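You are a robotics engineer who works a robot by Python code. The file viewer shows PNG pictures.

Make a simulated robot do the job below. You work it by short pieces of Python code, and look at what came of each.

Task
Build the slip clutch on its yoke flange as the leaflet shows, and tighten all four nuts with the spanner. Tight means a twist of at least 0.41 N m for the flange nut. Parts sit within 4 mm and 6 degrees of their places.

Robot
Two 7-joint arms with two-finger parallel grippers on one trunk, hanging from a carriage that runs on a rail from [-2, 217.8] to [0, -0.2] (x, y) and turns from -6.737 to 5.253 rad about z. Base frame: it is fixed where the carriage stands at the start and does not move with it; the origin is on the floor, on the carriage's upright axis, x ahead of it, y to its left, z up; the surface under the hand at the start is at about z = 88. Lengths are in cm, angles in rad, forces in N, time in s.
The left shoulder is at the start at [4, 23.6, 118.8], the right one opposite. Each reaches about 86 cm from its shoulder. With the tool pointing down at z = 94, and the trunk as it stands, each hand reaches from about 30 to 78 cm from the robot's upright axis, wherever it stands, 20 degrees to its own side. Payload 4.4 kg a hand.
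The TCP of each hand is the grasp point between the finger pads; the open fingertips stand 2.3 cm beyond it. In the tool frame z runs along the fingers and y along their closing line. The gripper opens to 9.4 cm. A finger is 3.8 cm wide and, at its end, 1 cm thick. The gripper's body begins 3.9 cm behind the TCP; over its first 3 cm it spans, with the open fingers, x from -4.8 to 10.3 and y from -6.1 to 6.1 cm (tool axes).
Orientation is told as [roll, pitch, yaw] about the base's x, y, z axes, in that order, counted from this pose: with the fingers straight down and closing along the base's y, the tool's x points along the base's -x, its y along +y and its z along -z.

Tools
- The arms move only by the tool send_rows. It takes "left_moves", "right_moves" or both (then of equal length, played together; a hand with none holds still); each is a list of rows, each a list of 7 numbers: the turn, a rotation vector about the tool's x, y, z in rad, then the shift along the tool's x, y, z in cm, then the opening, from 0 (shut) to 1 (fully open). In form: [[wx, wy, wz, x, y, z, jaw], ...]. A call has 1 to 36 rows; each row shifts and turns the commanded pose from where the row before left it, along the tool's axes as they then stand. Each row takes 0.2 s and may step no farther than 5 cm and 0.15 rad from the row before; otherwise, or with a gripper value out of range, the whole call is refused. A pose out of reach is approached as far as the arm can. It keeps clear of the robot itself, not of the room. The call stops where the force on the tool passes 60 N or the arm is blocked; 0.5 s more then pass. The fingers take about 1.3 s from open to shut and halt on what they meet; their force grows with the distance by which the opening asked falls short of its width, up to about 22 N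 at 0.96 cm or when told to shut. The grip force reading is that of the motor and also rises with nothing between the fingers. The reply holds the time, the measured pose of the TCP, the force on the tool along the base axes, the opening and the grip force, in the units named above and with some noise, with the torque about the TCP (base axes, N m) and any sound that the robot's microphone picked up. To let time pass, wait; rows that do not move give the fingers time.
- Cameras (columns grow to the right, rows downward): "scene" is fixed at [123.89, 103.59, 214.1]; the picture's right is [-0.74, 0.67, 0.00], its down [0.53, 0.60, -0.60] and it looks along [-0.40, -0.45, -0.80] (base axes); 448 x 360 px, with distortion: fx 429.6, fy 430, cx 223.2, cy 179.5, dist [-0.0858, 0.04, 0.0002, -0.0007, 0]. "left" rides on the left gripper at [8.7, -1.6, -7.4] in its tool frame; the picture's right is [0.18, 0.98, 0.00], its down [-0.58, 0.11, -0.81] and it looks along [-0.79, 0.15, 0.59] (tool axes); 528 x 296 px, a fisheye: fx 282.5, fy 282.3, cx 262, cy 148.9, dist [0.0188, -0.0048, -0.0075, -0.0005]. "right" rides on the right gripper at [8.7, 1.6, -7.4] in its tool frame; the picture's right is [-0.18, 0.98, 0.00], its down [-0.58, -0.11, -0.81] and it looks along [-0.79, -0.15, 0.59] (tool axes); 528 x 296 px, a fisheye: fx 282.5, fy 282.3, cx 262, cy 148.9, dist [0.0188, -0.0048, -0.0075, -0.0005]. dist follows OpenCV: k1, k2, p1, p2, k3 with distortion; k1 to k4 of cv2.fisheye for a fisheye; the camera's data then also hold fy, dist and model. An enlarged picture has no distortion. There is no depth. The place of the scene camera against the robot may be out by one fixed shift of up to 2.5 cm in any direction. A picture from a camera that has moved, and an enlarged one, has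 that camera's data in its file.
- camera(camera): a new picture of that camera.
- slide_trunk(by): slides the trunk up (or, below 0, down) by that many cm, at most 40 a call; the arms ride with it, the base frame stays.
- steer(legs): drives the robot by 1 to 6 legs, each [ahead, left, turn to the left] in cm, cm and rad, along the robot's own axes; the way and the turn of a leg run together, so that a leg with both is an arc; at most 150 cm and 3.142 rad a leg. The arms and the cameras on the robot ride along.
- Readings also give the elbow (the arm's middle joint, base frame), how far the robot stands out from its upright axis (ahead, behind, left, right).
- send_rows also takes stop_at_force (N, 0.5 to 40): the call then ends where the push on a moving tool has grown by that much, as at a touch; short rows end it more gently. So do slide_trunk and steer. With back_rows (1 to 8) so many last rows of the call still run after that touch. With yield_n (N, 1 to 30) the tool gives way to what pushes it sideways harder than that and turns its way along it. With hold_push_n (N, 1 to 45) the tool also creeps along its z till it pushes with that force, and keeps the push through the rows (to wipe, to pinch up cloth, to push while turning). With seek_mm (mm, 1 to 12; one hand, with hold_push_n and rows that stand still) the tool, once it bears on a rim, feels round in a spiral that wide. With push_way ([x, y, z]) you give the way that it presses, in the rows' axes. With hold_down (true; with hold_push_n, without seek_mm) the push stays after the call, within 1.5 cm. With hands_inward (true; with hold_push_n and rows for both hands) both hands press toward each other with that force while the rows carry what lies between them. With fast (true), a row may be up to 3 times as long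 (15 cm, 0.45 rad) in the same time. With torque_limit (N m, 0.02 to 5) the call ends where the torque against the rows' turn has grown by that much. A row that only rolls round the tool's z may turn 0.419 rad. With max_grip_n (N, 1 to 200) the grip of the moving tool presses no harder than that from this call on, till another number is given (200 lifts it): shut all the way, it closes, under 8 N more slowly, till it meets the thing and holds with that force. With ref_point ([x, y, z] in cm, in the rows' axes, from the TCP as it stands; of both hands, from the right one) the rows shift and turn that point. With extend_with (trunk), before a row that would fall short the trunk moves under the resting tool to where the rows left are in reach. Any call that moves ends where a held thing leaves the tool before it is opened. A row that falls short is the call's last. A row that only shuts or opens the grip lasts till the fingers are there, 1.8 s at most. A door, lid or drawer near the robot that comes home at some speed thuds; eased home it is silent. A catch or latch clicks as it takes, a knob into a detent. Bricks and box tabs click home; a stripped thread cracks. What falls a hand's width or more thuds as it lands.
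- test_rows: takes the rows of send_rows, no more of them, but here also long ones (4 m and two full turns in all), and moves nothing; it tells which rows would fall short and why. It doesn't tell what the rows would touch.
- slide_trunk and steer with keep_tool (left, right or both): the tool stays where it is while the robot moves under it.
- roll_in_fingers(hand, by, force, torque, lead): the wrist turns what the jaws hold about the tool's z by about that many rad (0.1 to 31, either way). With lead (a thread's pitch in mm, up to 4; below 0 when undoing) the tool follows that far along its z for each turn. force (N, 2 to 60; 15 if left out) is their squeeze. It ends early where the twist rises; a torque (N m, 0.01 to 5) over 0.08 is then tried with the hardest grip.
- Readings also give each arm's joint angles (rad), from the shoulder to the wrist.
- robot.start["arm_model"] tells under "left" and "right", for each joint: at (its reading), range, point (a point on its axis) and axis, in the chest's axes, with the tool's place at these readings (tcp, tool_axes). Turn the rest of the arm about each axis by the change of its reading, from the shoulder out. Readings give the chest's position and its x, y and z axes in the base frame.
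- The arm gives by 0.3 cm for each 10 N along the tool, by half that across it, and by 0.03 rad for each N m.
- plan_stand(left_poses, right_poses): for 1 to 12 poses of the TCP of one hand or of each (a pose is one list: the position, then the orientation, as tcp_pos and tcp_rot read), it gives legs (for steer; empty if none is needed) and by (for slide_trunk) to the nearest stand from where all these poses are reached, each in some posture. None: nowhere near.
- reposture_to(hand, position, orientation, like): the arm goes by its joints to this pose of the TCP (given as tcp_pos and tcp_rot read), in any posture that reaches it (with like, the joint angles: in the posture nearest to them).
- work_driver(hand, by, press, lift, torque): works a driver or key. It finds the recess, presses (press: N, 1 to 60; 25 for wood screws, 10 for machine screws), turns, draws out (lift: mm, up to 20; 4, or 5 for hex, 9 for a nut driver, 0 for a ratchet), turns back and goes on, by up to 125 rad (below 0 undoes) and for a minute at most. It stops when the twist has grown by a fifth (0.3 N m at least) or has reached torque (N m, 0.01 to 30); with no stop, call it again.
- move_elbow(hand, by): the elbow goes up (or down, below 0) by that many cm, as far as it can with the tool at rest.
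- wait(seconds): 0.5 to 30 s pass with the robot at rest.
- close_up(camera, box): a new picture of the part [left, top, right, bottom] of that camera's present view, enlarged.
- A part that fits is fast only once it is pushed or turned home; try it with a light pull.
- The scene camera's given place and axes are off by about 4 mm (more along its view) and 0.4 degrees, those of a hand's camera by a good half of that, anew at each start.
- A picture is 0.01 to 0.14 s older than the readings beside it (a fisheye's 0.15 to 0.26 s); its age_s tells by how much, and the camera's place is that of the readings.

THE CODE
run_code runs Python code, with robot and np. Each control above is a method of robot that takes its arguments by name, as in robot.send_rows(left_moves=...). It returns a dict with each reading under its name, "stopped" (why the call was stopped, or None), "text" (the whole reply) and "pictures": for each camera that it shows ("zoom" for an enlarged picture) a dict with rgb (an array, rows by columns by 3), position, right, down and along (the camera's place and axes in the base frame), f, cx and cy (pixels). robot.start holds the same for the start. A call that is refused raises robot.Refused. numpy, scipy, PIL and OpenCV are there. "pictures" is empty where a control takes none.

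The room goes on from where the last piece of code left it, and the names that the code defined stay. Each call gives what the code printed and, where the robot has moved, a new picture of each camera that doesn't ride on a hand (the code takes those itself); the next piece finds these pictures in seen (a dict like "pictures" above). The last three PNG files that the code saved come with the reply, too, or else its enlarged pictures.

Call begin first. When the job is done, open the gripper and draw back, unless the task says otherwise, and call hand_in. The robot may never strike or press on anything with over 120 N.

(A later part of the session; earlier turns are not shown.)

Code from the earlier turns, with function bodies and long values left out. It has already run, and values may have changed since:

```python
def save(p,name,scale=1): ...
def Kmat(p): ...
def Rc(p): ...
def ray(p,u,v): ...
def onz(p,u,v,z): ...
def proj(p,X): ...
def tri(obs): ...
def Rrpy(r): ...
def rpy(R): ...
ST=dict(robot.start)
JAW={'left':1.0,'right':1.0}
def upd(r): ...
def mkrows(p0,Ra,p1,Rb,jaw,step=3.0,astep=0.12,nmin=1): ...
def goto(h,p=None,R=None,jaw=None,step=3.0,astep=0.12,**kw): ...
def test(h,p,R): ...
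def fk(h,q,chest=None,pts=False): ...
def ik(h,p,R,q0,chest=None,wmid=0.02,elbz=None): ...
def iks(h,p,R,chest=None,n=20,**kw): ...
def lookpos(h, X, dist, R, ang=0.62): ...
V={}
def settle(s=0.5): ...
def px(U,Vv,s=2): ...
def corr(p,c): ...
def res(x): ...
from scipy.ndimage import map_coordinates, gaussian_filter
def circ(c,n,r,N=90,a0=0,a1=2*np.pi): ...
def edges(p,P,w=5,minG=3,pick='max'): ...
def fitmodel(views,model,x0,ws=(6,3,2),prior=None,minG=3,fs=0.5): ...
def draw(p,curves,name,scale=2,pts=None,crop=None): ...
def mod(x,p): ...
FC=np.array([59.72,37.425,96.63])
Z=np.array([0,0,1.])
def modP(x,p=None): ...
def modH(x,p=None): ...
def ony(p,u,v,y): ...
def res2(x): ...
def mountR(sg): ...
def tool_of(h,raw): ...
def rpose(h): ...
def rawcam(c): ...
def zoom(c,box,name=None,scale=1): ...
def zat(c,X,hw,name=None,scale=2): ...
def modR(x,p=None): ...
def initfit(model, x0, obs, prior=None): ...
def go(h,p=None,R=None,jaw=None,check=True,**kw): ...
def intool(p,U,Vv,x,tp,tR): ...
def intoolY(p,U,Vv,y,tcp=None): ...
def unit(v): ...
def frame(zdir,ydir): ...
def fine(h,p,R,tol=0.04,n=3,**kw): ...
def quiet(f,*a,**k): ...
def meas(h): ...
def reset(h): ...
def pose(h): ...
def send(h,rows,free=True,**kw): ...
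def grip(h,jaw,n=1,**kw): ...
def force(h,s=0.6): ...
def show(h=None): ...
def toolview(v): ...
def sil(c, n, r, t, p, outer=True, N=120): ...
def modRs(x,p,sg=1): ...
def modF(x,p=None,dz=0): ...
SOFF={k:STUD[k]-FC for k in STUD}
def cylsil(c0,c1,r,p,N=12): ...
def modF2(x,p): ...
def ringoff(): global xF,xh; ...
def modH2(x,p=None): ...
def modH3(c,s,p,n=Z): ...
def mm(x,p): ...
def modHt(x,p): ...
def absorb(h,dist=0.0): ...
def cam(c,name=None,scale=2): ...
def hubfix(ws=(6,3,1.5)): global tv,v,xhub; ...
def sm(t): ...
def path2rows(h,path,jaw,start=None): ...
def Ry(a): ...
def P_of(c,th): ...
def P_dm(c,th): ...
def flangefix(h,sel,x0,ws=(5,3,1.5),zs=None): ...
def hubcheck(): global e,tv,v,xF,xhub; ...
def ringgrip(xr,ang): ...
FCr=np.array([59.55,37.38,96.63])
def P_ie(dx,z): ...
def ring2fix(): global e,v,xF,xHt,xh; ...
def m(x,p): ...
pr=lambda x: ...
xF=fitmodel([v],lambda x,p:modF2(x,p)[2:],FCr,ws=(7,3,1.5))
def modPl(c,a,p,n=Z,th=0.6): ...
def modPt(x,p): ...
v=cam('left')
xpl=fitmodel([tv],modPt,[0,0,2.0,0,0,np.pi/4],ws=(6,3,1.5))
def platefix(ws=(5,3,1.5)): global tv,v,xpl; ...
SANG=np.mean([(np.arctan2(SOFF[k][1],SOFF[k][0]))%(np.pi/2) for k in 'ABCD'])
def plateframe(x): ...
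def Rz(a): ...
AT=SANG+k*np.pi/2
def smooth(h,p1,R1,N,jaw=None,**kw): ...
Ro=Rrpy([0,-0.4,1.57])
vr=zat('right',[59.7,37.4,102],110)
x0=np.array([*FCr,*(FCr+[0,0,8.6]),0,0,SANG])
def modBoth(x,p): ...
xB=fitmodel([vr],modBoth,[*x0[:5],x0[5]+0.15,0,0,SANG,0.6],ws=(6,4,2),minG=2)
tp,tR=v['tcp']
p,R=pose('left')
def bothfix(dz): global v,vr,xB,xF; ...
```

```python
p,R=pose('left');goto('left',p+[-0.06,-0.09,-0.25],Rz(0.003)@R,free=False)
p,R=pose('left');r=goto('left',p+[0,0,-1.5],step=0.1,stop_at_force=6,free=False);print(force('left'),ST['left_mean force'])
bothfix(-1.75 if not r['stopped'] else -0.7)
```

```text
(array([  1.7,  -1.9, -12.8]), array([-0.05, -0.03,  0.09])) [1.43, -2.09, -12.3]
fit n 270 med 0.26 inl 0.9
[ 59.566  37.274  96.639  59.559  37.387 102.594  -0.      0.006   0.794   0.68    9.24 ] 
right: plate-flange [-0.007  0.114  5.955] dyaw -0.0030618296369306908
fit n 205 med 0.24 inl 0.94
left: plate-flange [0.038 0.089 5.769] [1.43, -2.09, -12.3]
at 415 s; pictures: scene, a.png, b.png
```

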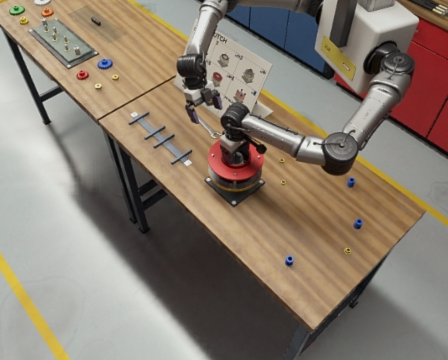

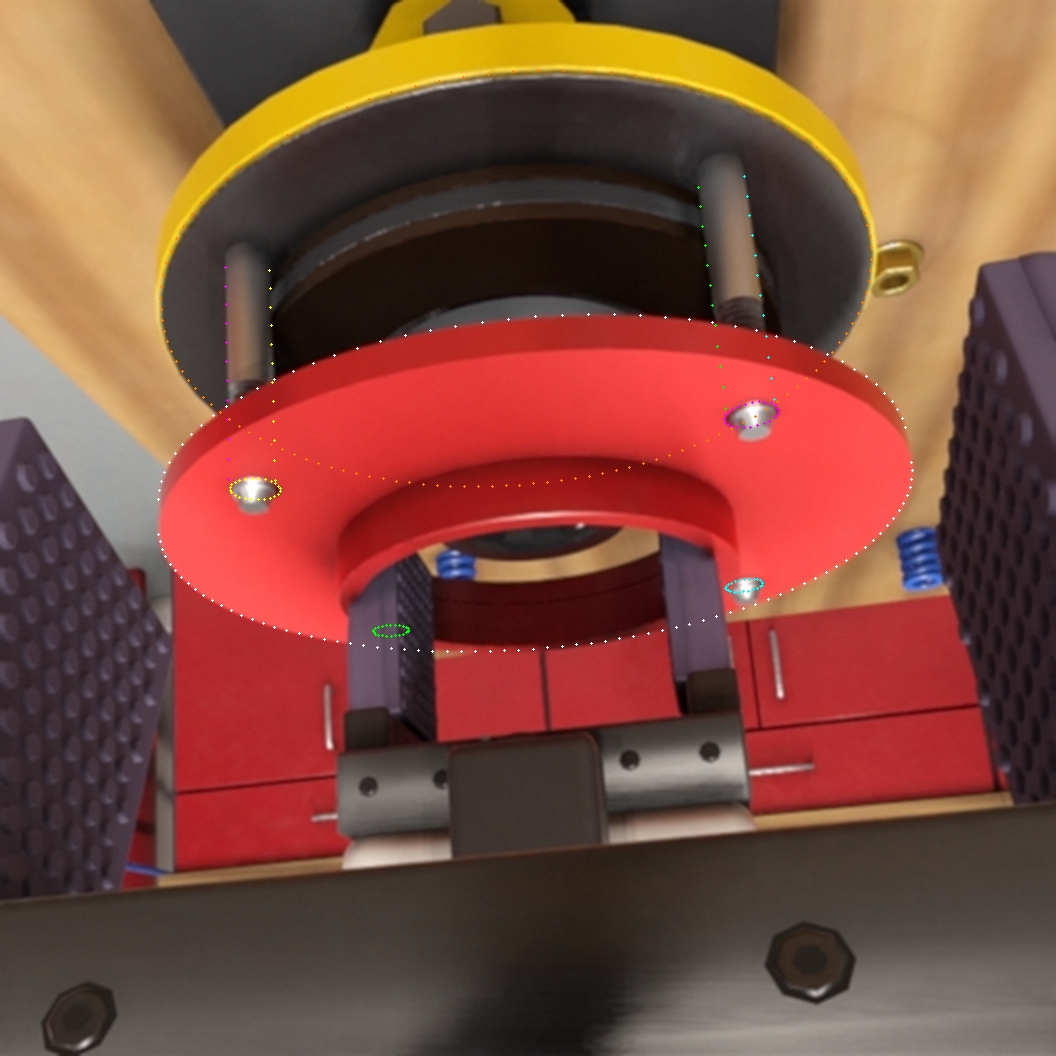

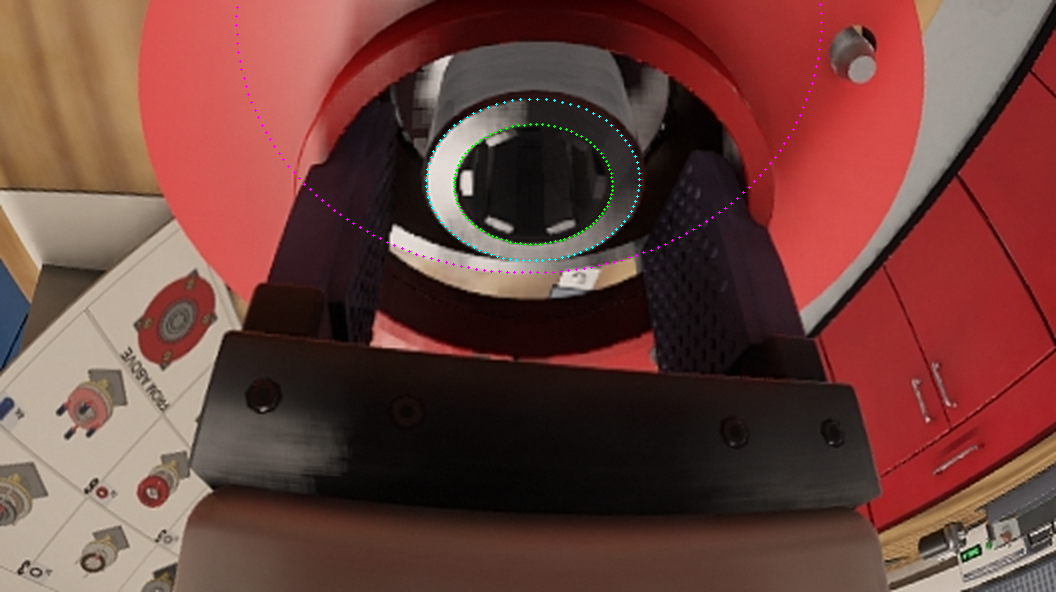

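```python
p,R=pose('left');r=goto('left',p+[0.02,-0.05,-3.4],step=0.25,stop_at_force=9,free=False);print(force('left'),ST['left_mean force'])
if not r['stopped']:
    p,R=pose('left');r=goto('left',p+[0,0,-1.1],step=0.1,stop_at_force=10,free=False);print(force('left'),ST['left_mean force'])
show('left');print(platefix())
vr=zat('right',[59.7,37.4,100],110,'a.png');draw(v,[],'b.png');
```

```text
(array([  1.9,  -2.3, -12.4]), array([-0.06, -0.06, -0.01])) [1.9, -2.35, -12.42]
(array([-0.8, -1.9,  3.4]), array([0.14, 0.14, 0.03])) [-1.35, -1.98, 2.75]
left pos [ 59.72  37.39 100.43] cmd [59.65 37.28 99.68] rot [-0.005  0.045 -1.554] F [-0.8, -1.9, 3.4] T [0.14, 0.14, 0.03] w 6.48 gf 0.0 
    q [1.307, 0.552, -1.424, 1.511, 1.339, -1.609, -0.309] elb [46.46, 66.29, 117.52] t 424.4 chestz 125.71 
[-0.084  0.02   1.909 -0.043  0.006  0.781]
at 425 s; pictures: scene, a.png, b.png
```

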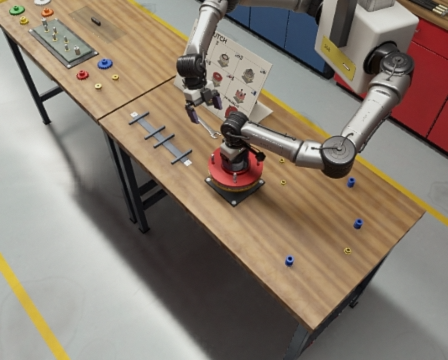

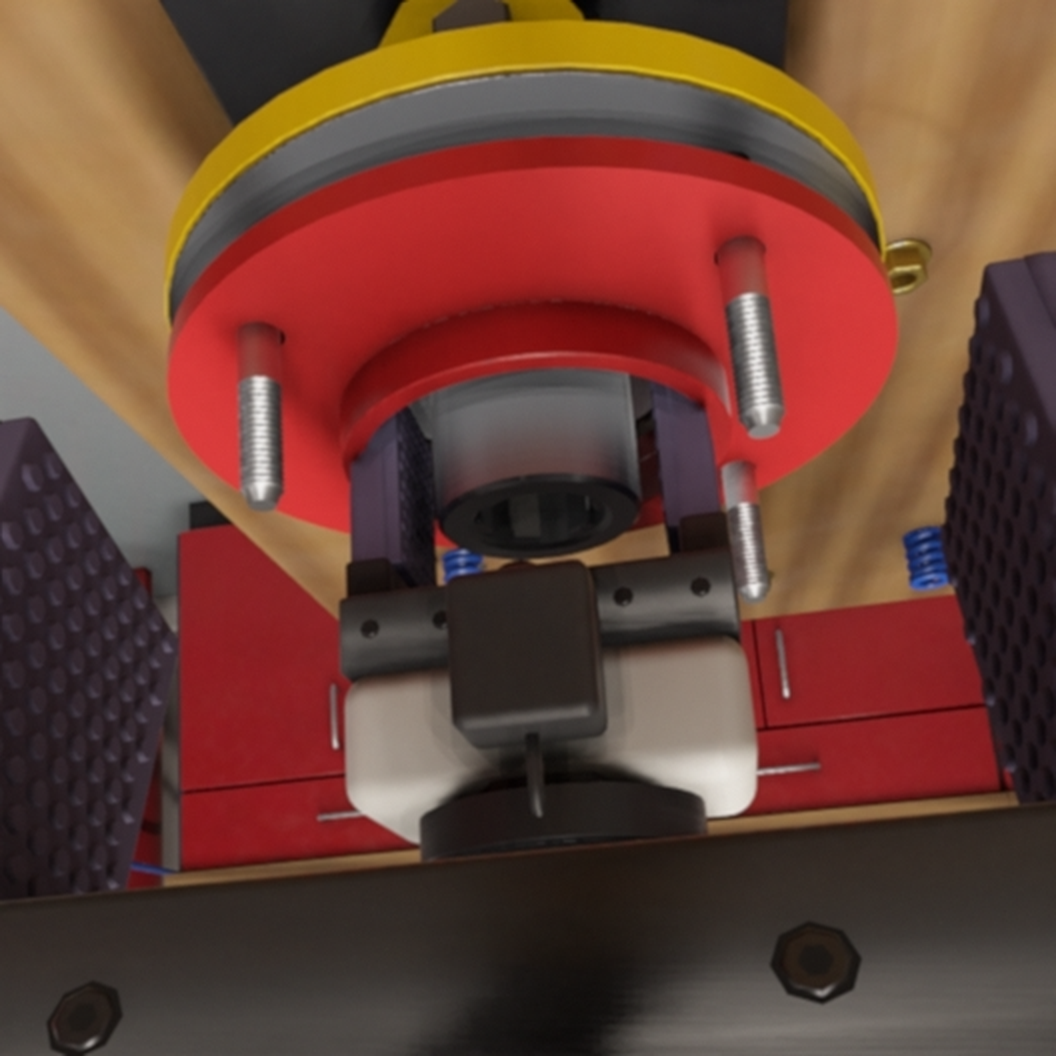

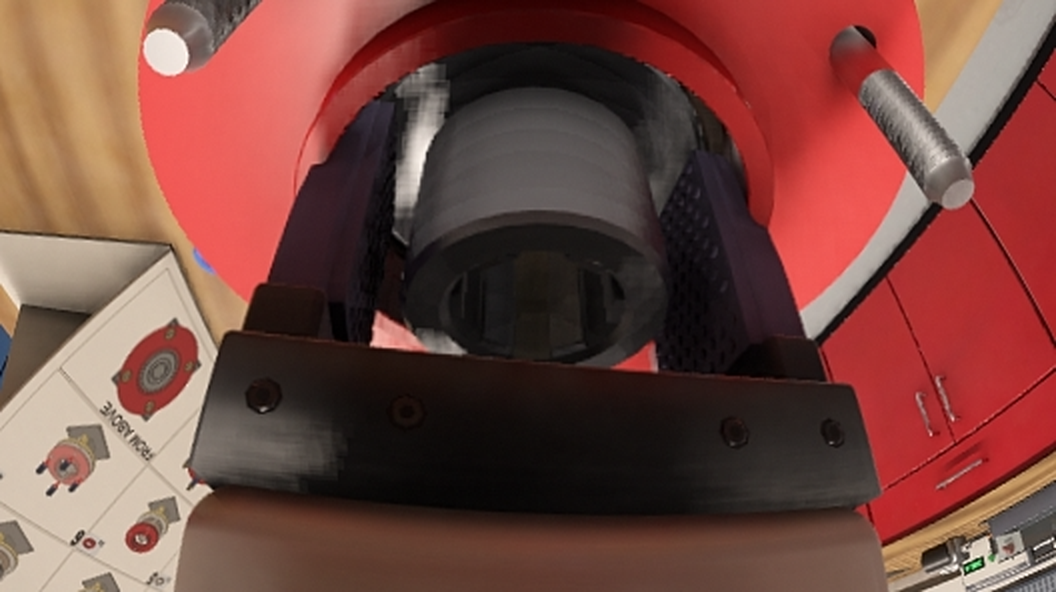

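```python
send('left',[[0,0,0,0,0,-0.1,0.85]],free=False);grip('left',0.635);settle();print(ST['left_width'],ST['left_mean force']);reset('left')
p,R=pose('left');goto('left',p+[0,0,5],step=0.6,stop_at_force=5);goto('left',p+[0,0,11],[0,0,-1.56],step=2);settle()
vr=zat('right',[59.7,37.4,100],110)
def modAsm(x,p):
    F=modF2(x[:3],p);L=[]
    for k in 'ABCD':
        c=np.array(x[:3]);L.append(circ(c+SOFF[k],Z,0.3,24));b=c+SOFF[k]*[1,1,0];L+=cylsil(b+[0,0,2.2],b+[0,0,5.8],0.5,p)
    return L+modPl(x[3:6],SANG,p,[x[6],x[7],1],0.68)[:2]
x=fitmodel([vr],modAsm,[*xB[:3],*(xB[:3]+[0,0,1.88]),0,0],ws=(5,3,2),minG=2);print(x,x[3:6]-x[:3]);draw(vr,modAsm(x,vr),'a.png')
go('right',[54,8,119],[0,-0.2,1.57]);go('right',[50,2,124],[0,0,-3.1]);go('right',[47,-3,126],[0,0,-1.5]);show('right')
```

```text
5.95 [0.03, 0.43, 0.64]
fit n 223 med 0.43 inl 0.7
[59.497 37.334 96.488 59.538 36.97  98.863  0.019 -0.015] [ 0.042 -0.364  2.375]
  (pose off by [ 0.231 -0.018  0.295] [ 0.24  -0.038  0.301] )
right pos [ 46.8   -3.14 125.98] cmd [ 46.85  -3.11 125.99] rot [ 0.006  0.    -1.498] F [-0.3, 0.4, 0.3] T [0.02, -0.01, 0.02] w 9.38 gf 0.0 
    q [2.016, 0.712, -1.812, 1.477, -1.246, 1.655, -1.206] elb [16.44, -14.22, 138.38] t 442.0 chestz 125.85
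at 442 s; pictures: scene, a.png
```

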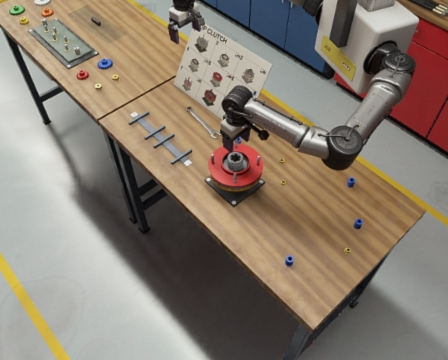

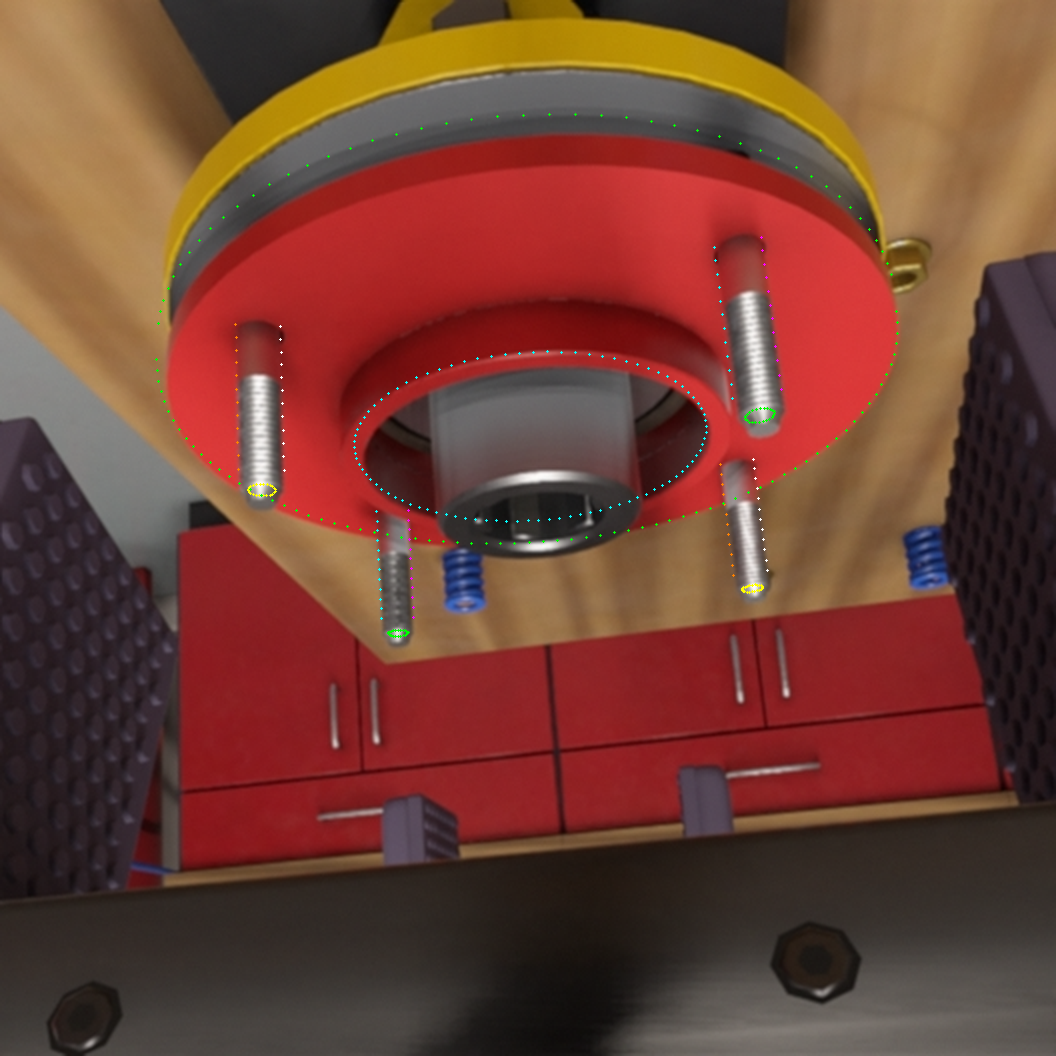

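```python
S4=onz(V['h2'],*px(385,682),91.4);print(S4)
R=Rrpy([0,0,-1.5]);P=lookpos('left',S4,17,R,0.68);print(P);go('left',[66,60,112],R,jaw=0.5,step=4);go('left',P+[0,0,4],R);go('left',P,R);settle()
V['s4a']=zat('left',S4-[0,0,1],50,'a.png')
R=Rrpy([0,0,0.1]);P=lookpos('left',S4,17,R,0.68);print(P);go('left',P,R);settle()
V['s4b']=zat('left',S4-[0,0,1],50,'b.png')
```

```text
[68.546 73.303 91.4  ]
[68.085 75.088 97.219]
[66.776 72.79  97.219]
at 451 s; pictures: scene, a.png, b.png
```

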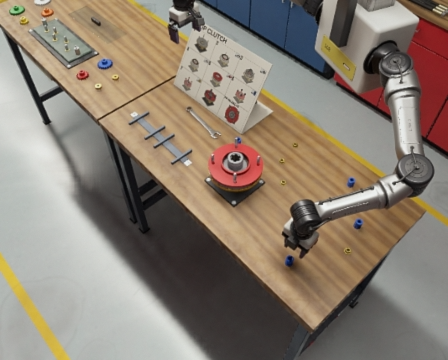

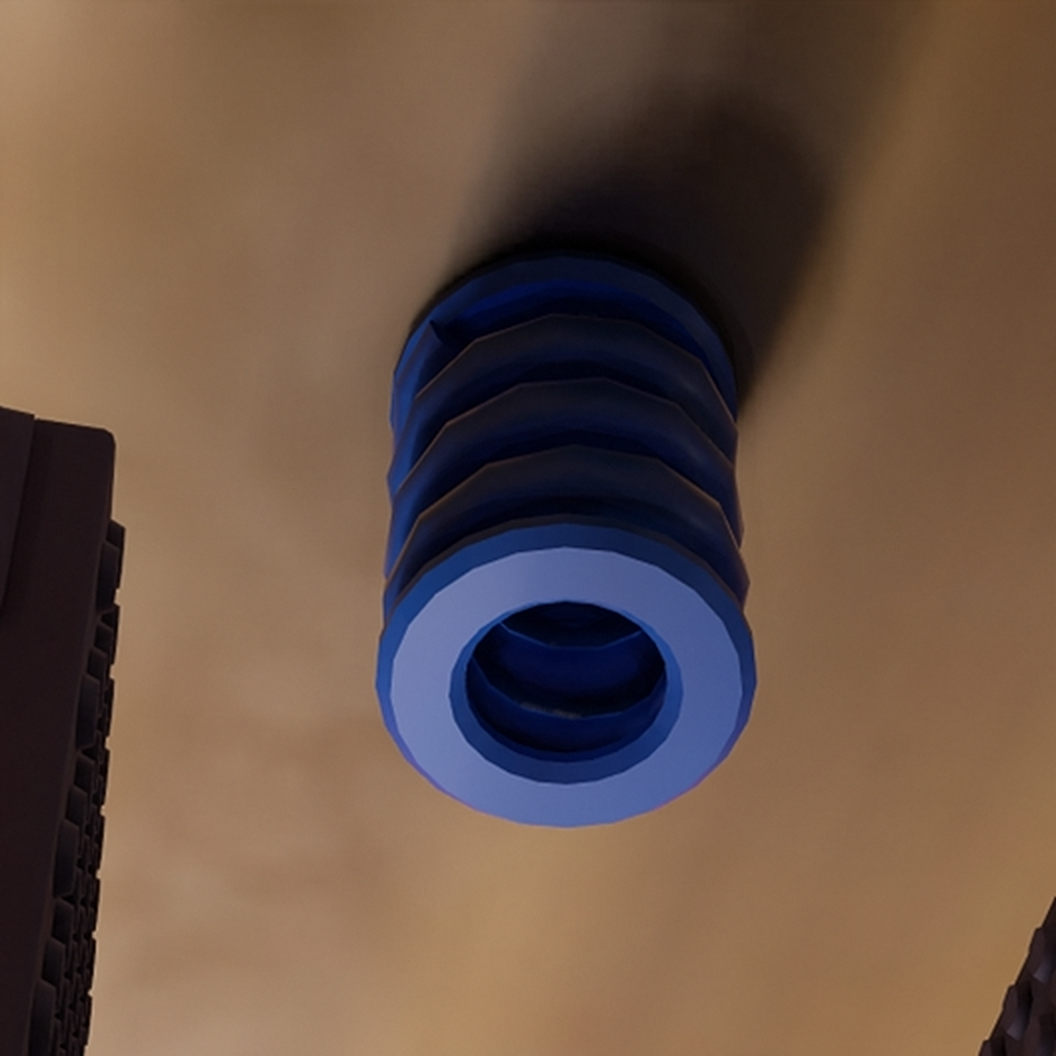

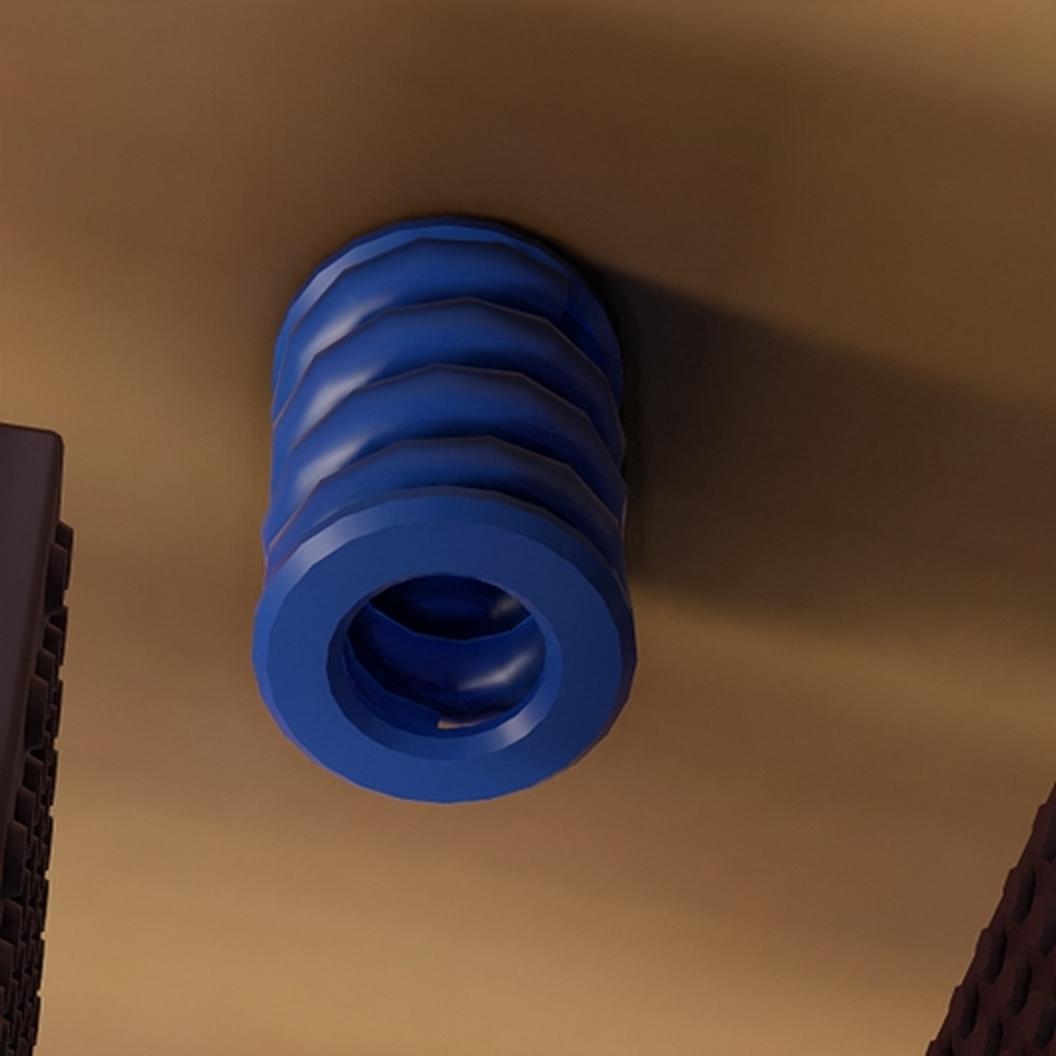

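```python
X,e=tri([(V['s4a'],*px(566,689)),(V['s4b'],*px(443,664))]);print(X,e)
def modS(c,s,p,n=Z):
    c=np.array(c);n=unit(n);d=p['position']-c;u=unit(np.cross([0,1,0],n));w=np.cross(n,u);a=np.arctan2(d@w,d@u)
    return [circ(c,n,s[0],36),circ(c,n,s[1],48),circ(c-(s[3]-0.08)*n,n,s[2],20,a-1.3,a+1.3)]+cylsil(c-0.15*n,c-(s[3]-0.2)*n,s[2],p,14)
V['s4a']['i']=0;V['s4b']['i']=1
x=fitmodel([V['s4a'],V['s4b']],lambda x,p:modS([x[2*p['i']],x[2*p['i']+1],x[4]],x[5:],p),[X[0],X[1],X[0],X[1],X[2],0.7,1.07,1.15,3.2],ws=(8,4,2),minG=1,prior=lambda x:[(x[0]-x[2])*10,(x[1]-x[3])*10]);print(x)
sS=x[5:];S4=np.array([x[2],x[3],x[4]])
draw(V['s4b'],modS(S4,sS,V['s4b']),'a.png');
```

```text
[68.886 72.893 91.064] [0.009646880228430193, 0.009646880228428863]
fit n 227 med 0.32 inl 0.82
[68.875 72.901 68.891 72.897 91.119  0.743  1.118  1.188  3.097]
at 451 s; pictures: a.png
```

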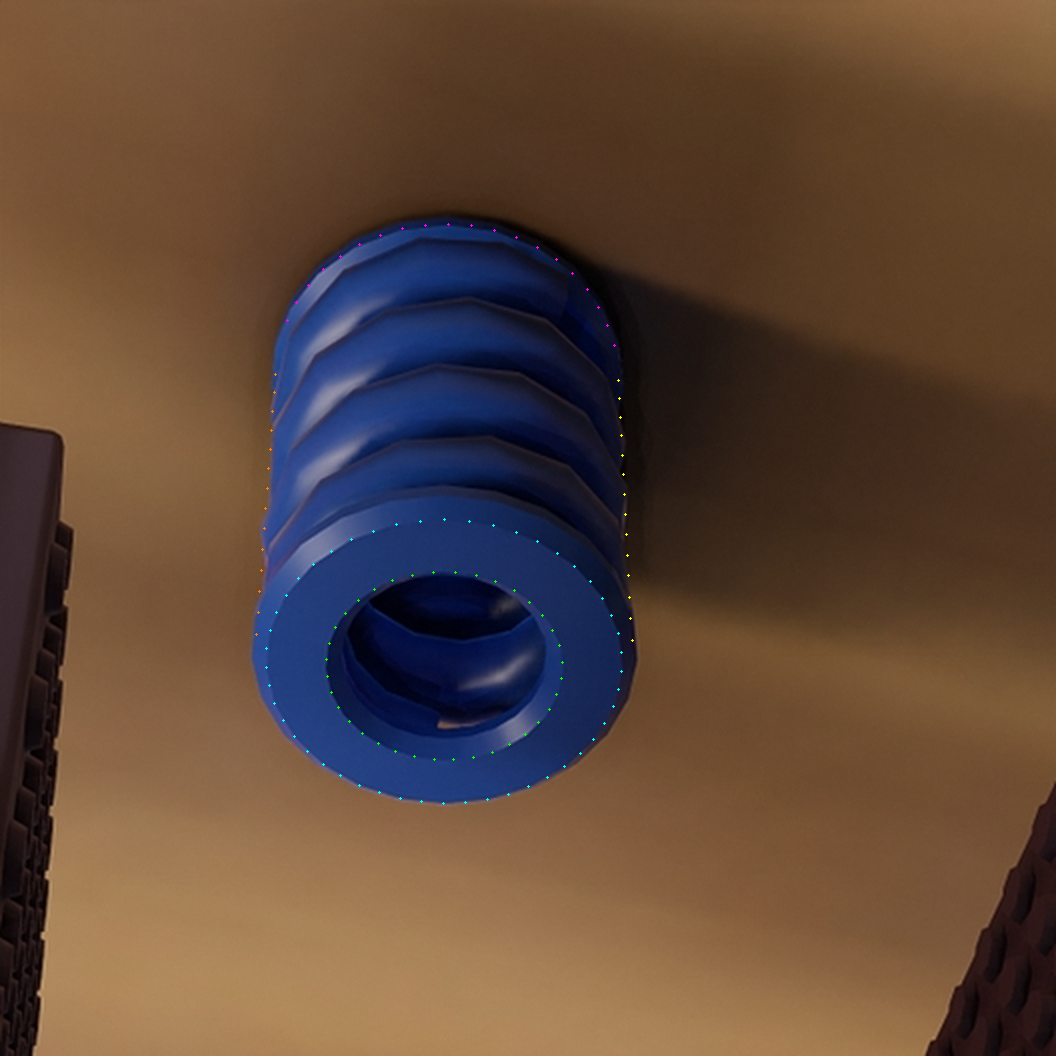

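```python
def gradmaps(p,sg):
    key='gm%g'%sg
    if key not in p:
        im=np.sqrt(p['rgb'].astype(float))*16
        p[key]=(gaussian_filter(im,(sg,sg,0),order=(0,1,0)),gaussian_filter(im,(sg,sg,0),order=(1,0,0)))
    return p[key]
def search(p,curves,rng=(0.3,0.3,0.15),st=0.075,sg=1.0,cap=8):
    N=[];P=[]
    for c in curves:
        uv=proj(p,c);t=np.gradient(uv,axis=0);n=np.stack([t[:,1],-t[:,0]],1);N.append(n/(np.linalg.norm(n,axis=1)[:,None]+1e-9));P.append(c)
    N=np.concatenate(N);P=np.concatenate(P);gx,gy=gradmaps(p,sg);H,W=gx.shape[:2];best=(-1,None)
    ax=[np.arange(-r,r+1e-6,st) if r>0 else [0] for r in rng]
    for dz in ax[2]:
        for dy in ax[1]:
            for dx in ax[0]:
                uv=np.round(proj(p,P+[dx,dy,dz])).astype(int);ok=(uv[:,0]>=0)&(uv[:,0]<W)&(uv[:,1]>=0)&(uv[:,1]<H);u=uv[ok]
                g=np.linalg.norm(gx[u[:,1],u[:,0]]*N[ok,:1]+gy[u[:,1],u[:,0]]*N[ok,1:],axis=1);s=np.minimum(g,cap).sum()
                if s>best[0]:best=(s,np.array([dx,dy,dz]))
    return best[1]
def blue(p):
    a=p['rgb'].astype(float);return (a[...,2]>a[...,0]*1.5+8)&(a[...,2]>a[...,1]*1.2)
from scipy import ndimage as ndi
def findspring(h,X,name=None):
    v=zat(h,np.array([X[0],X[1],89.6]),60);m=ndi.binary_fill_holes(ndi.binary_closing(blue(v),iterations=4));lab,n=ndi.label(m);sz=ndi.sum(m,lab,range(1,n+1));cy,cx=ndi.center_of_mass(lab==1+np.argmax(sz))
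    c=onz(v,cx,cy,89.65);c[2]=91.12;c+=search(v,modS(c,sS,v),(0.3,0.3,0),0.03,1.5)
    c=quiet(fitmodel,[v],lambda x,p:modS(x,sS,p),c,ws=(5,3),minG=1,prior=lambda x:[(x[2]-91.12)*5])
    if name: draw(v,modS(c,sS,v),name)
    return c,c-v['tcp'][0]
def springinhand(h,name=None):
    tp,tR=pose(h);v=zat(h,tp+tR@np.array([0,0,1.2]),65);tv=toolview(v);c=np.array([0,0.03,0.0])
    c=c+search(tv,modS(c,sS,tv,-Z)[:3],(0.4,0.12,0.3),0.04,1.5)
    x=quiet(fitmodel,[tv],lambda x,p:modS(x[:3],sS,p,-unit([x[3],x[4],1]))[:3],[*c,0,0],ws=(5,3),minG=1,prior=lambda x:[x[3]*100,x[4]*300])
    if name: draw(tv,modS(x[:3],sS,tv,-unit([x[3],x[4],1])),name)
    return x
def pickspring(h,X,yaw):
    R=Rrpy([0,0,yaw]);goto(h,[X[0],X[1],96.5],R,jaw=0.5,step=2.5);settle()
    c,d=findspring(h,X,'a.png');print('spring',c,d);p,_=pose(h)
    goto(h,p+[d[0],d[1],-1.0],R);goto(h,p+d+[0,0,0.0],R,step=0.5,stop_at_force=3)
    grip(h,0.3);grip(h,0.0);print('w',ST[h+'_width'],ST[h+'_gripper_force'],ST[h+'_mean force'])
    p,_=pose(h);goto(h,p+[0,0,4],step=1.5);settle();x=springinhand(h,'b.png');print('in hand',x);return x
xs=pickspring('left',S4,-0.78)
```

```text
spring [68.766 72.84  91.193] [ 0.     0.045 -5.306]
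w 2.42 22.1 [-0.09, -0.37, 0.02]
in hand [ 0.074  0.034 -0.2    0.012 -0.002]
at 459 s; pictures: scene, a.png, b.png
```

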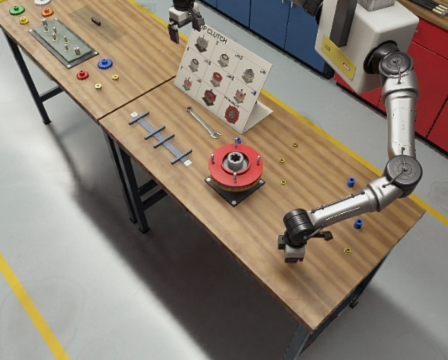

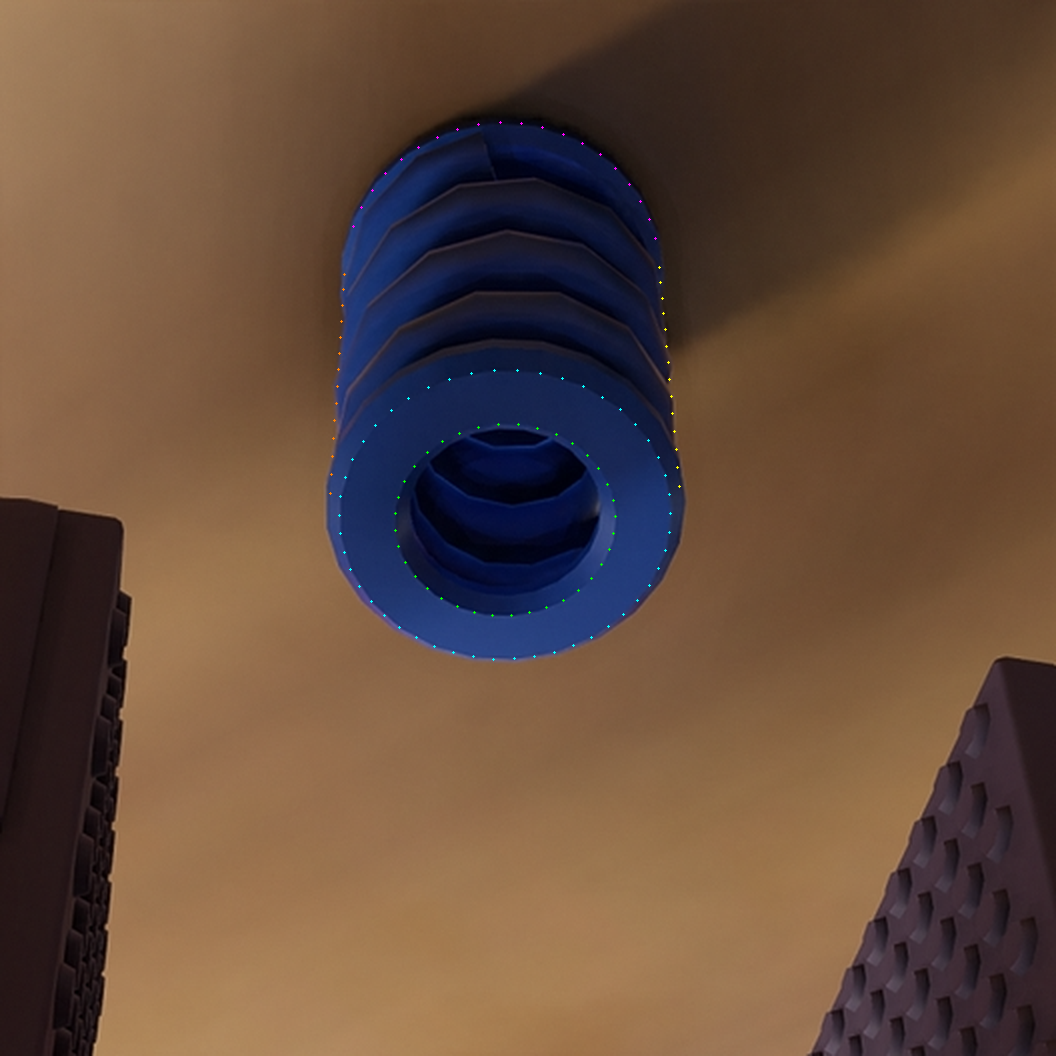

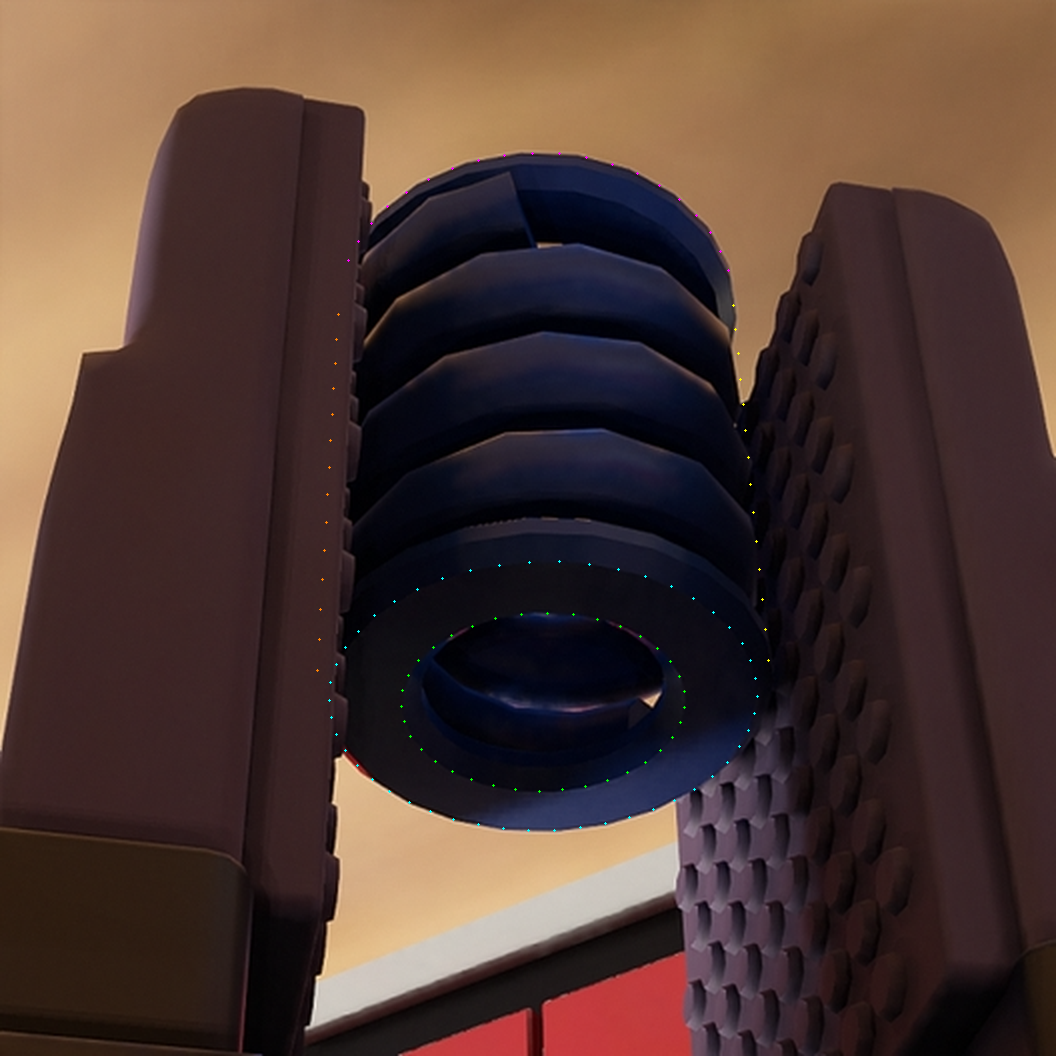

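```python
HOFF=np.array([0.085,-0.145,5.2])
def modA(x,p,ks='ABCD',z0=2.2):
    c=np.array(x[:3]);L=[]
    for k in ks:
        L.append(circ(c+SOFF[k],Z,0.3,20));b=c+SOFF[k]*[1,1,0];L+=cylsil(b+[0,0,z0],b+[0,0,5.7],0.49,p)
    return L
def modA2(x,p):
    c=np.array(x[:3]);return [sil(c+[0,0,1.88],Z,9.356,0.68,p),circ(c+[0,0,3.21],Z,4.552),circ(c+HOFF,Z,1.88,40),circ(c+HOFF,Z,2.53,40)]
def studfix(h,k,name=None,z0=2.2,c0=None,hw=80):
    c=(FC if c0 is None else c0).copy();v=zat(h,c+SOFF[k]-[0,0,1.2],hw)
    mod=lambda x,p:modA(x,p,k,z0)+modA2(x,p)
    c=c+search(v,mod(c,v)+modA(c,v,k,z0)*2,(0.32,0.32,0.16),0.08,2.0)
    c=quiet(fitmodel,[v],mod,c,ws=(5,3,2),minG=1.5,prior=lambda x:[(x[2]-FC[2])*3])
    # final: the stud itself, at this height
    c2=quiet(fitmodel,[v],lambda x,p:modA([x[0],x[1],c[2]],p,k,z0),c[:2],ws=(3,2),minG=1.5,prior=lambda x:list((x-c[:2])*10));c2=np.array([*c2,c[2]])
    if name: draw(v,mod(c2,v),name)
    return v,c2,c2-c
def springbottom(x): return x[:3]+3.1*unit([x[3],x[4],1])
def hoverspring(h,k,yaw,x):
    R=Rrpy([0,0,yaw]);p,R_=pose(h);goto(h,[p[0],p[1],109],step=4);T=FC+SOFF[k]+[0,0,1.9]-R@springbottom(x)
    go(h,T+[0,0,1.3],R,step=4);settle();absorb(h,20);goto(h,T,R,step=1);settle()
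    v,c,dd=studfix(h,k,'a.png');tp,tR=v['tcp'];e=tp+tR@springbottom(x)-(c+SOFF[k]);print('flange',c,dd,'bottom - tip',e);return e
e=hoverspring('left','D',-0.78,xs);show('left')
```

```text
(pose off by [0.011 0.566 0.063] [ 0.022  0.553 -0.058] )
  (pose off by [-0.223 -0.524 -0.206] [-0.235 -0.579 -0.206] )
flange [59.801 37.148 96.636] [ 0.005 -0.007  0.   ] bottom - tip [-0.007  0.222  2.228]
left pos [ 65.41  31.96 108.  ] cmd [ 65.34  31.96 107.84] rot [-0.002 -0.001 -0.78 ] F [-0.2, -0.5, -0.7] T [0.0, -0.01, 0.0] w 2.42 gf 22.2 
    q [1.396, 0.356, -1.281, 1.178, 1.332, -1.714, 0.304] elb [47.75, 59.21, 120.19] t 465.9 chestz 125.6
at 466 s; pictures: scene, a.png
```

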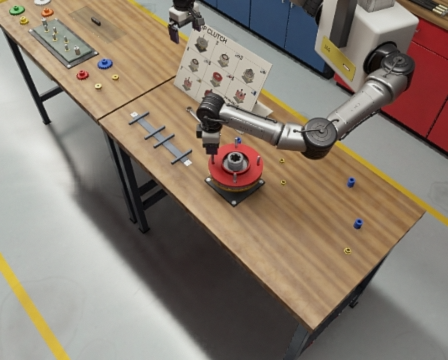

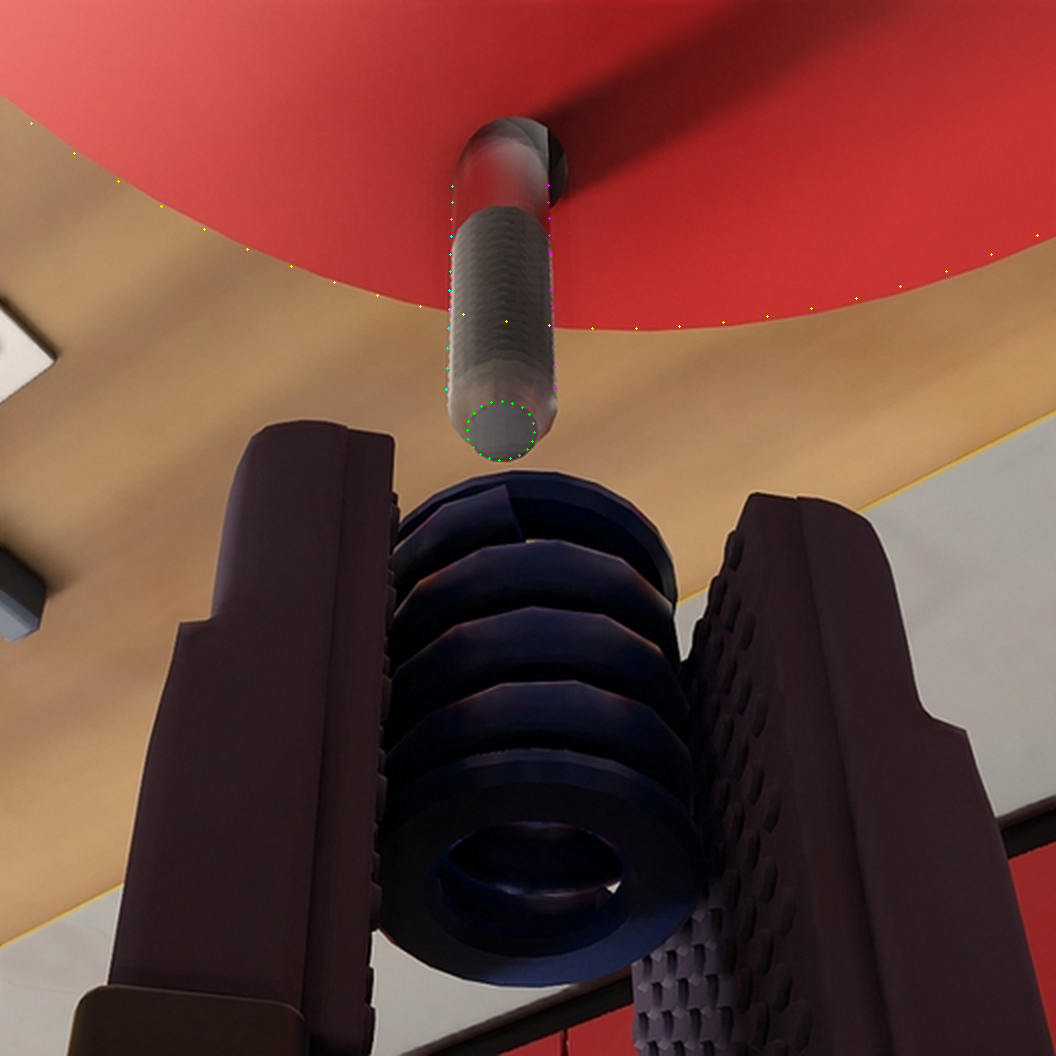

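```python
def lowerspring(h,k,e,x):
    p,R=pose(h);goto(h,p+[-e[0],-e[1],0.6-e[2]],step=0.8,free=False)
    p,R=pose(h);r=goto(h,p+[0,0,-4.3],step=0.3,stop_at_force=4,free=False);print('F',ST[h+'_wrist_force'],meas(h)[0])
    if r['stopped']: return False
    p,R=pose(h);r=goto(h,p+[0,0,-0.9],step=0.1,stop_at_force=3,free=False);settle();zb=(meas(h)[0]+R@springbottom(x))[2];print('bottom z',zb,ST[h+'_mean force'])
    if zb>98.9: return False
    grip(h,0.36);settle();reset(h);p,R=pose(h);goto(h,p+[0,0,4.5],step=1.0);goto(h,p+[0,0,8],step=2,jaw=0.5);settle()
    zat(h,FC+SOFF[k]-[0,0,1.2],60,'c.png');return True
print(lowerspring('left','D',e,xs))
```

```text
STOPPED: stopped in row 5 (left hand): the force on the tool changed by as much as was asked; the commanded pose now lies on the row's line, as far along as the tool got
F [-0.7, 0.2, -1.1] [ 65.34   31.683 105.6  ]
False
at 468 s; pictures: scene
```

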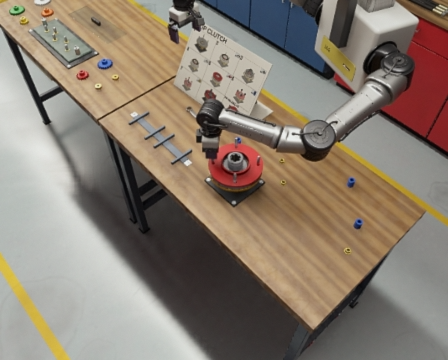

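```python
settle();v,c,dd=studfix('left','D','a.png');x=springinhand('left','b.png');tp,tR=v['tcp'];print(x,c,tp+tR@springbottom(x)-(c+SOFF['D']),ST['left_mean force'])
```

```text
[ 0.08   0.036 -0.209  0.011 -0.002] [59.747 37.091 96.305] [-0.022  0.014  0.095] [-0.13, -0.32, -0.7]
at 469 s; pictures: scene, a.png, b.png
```

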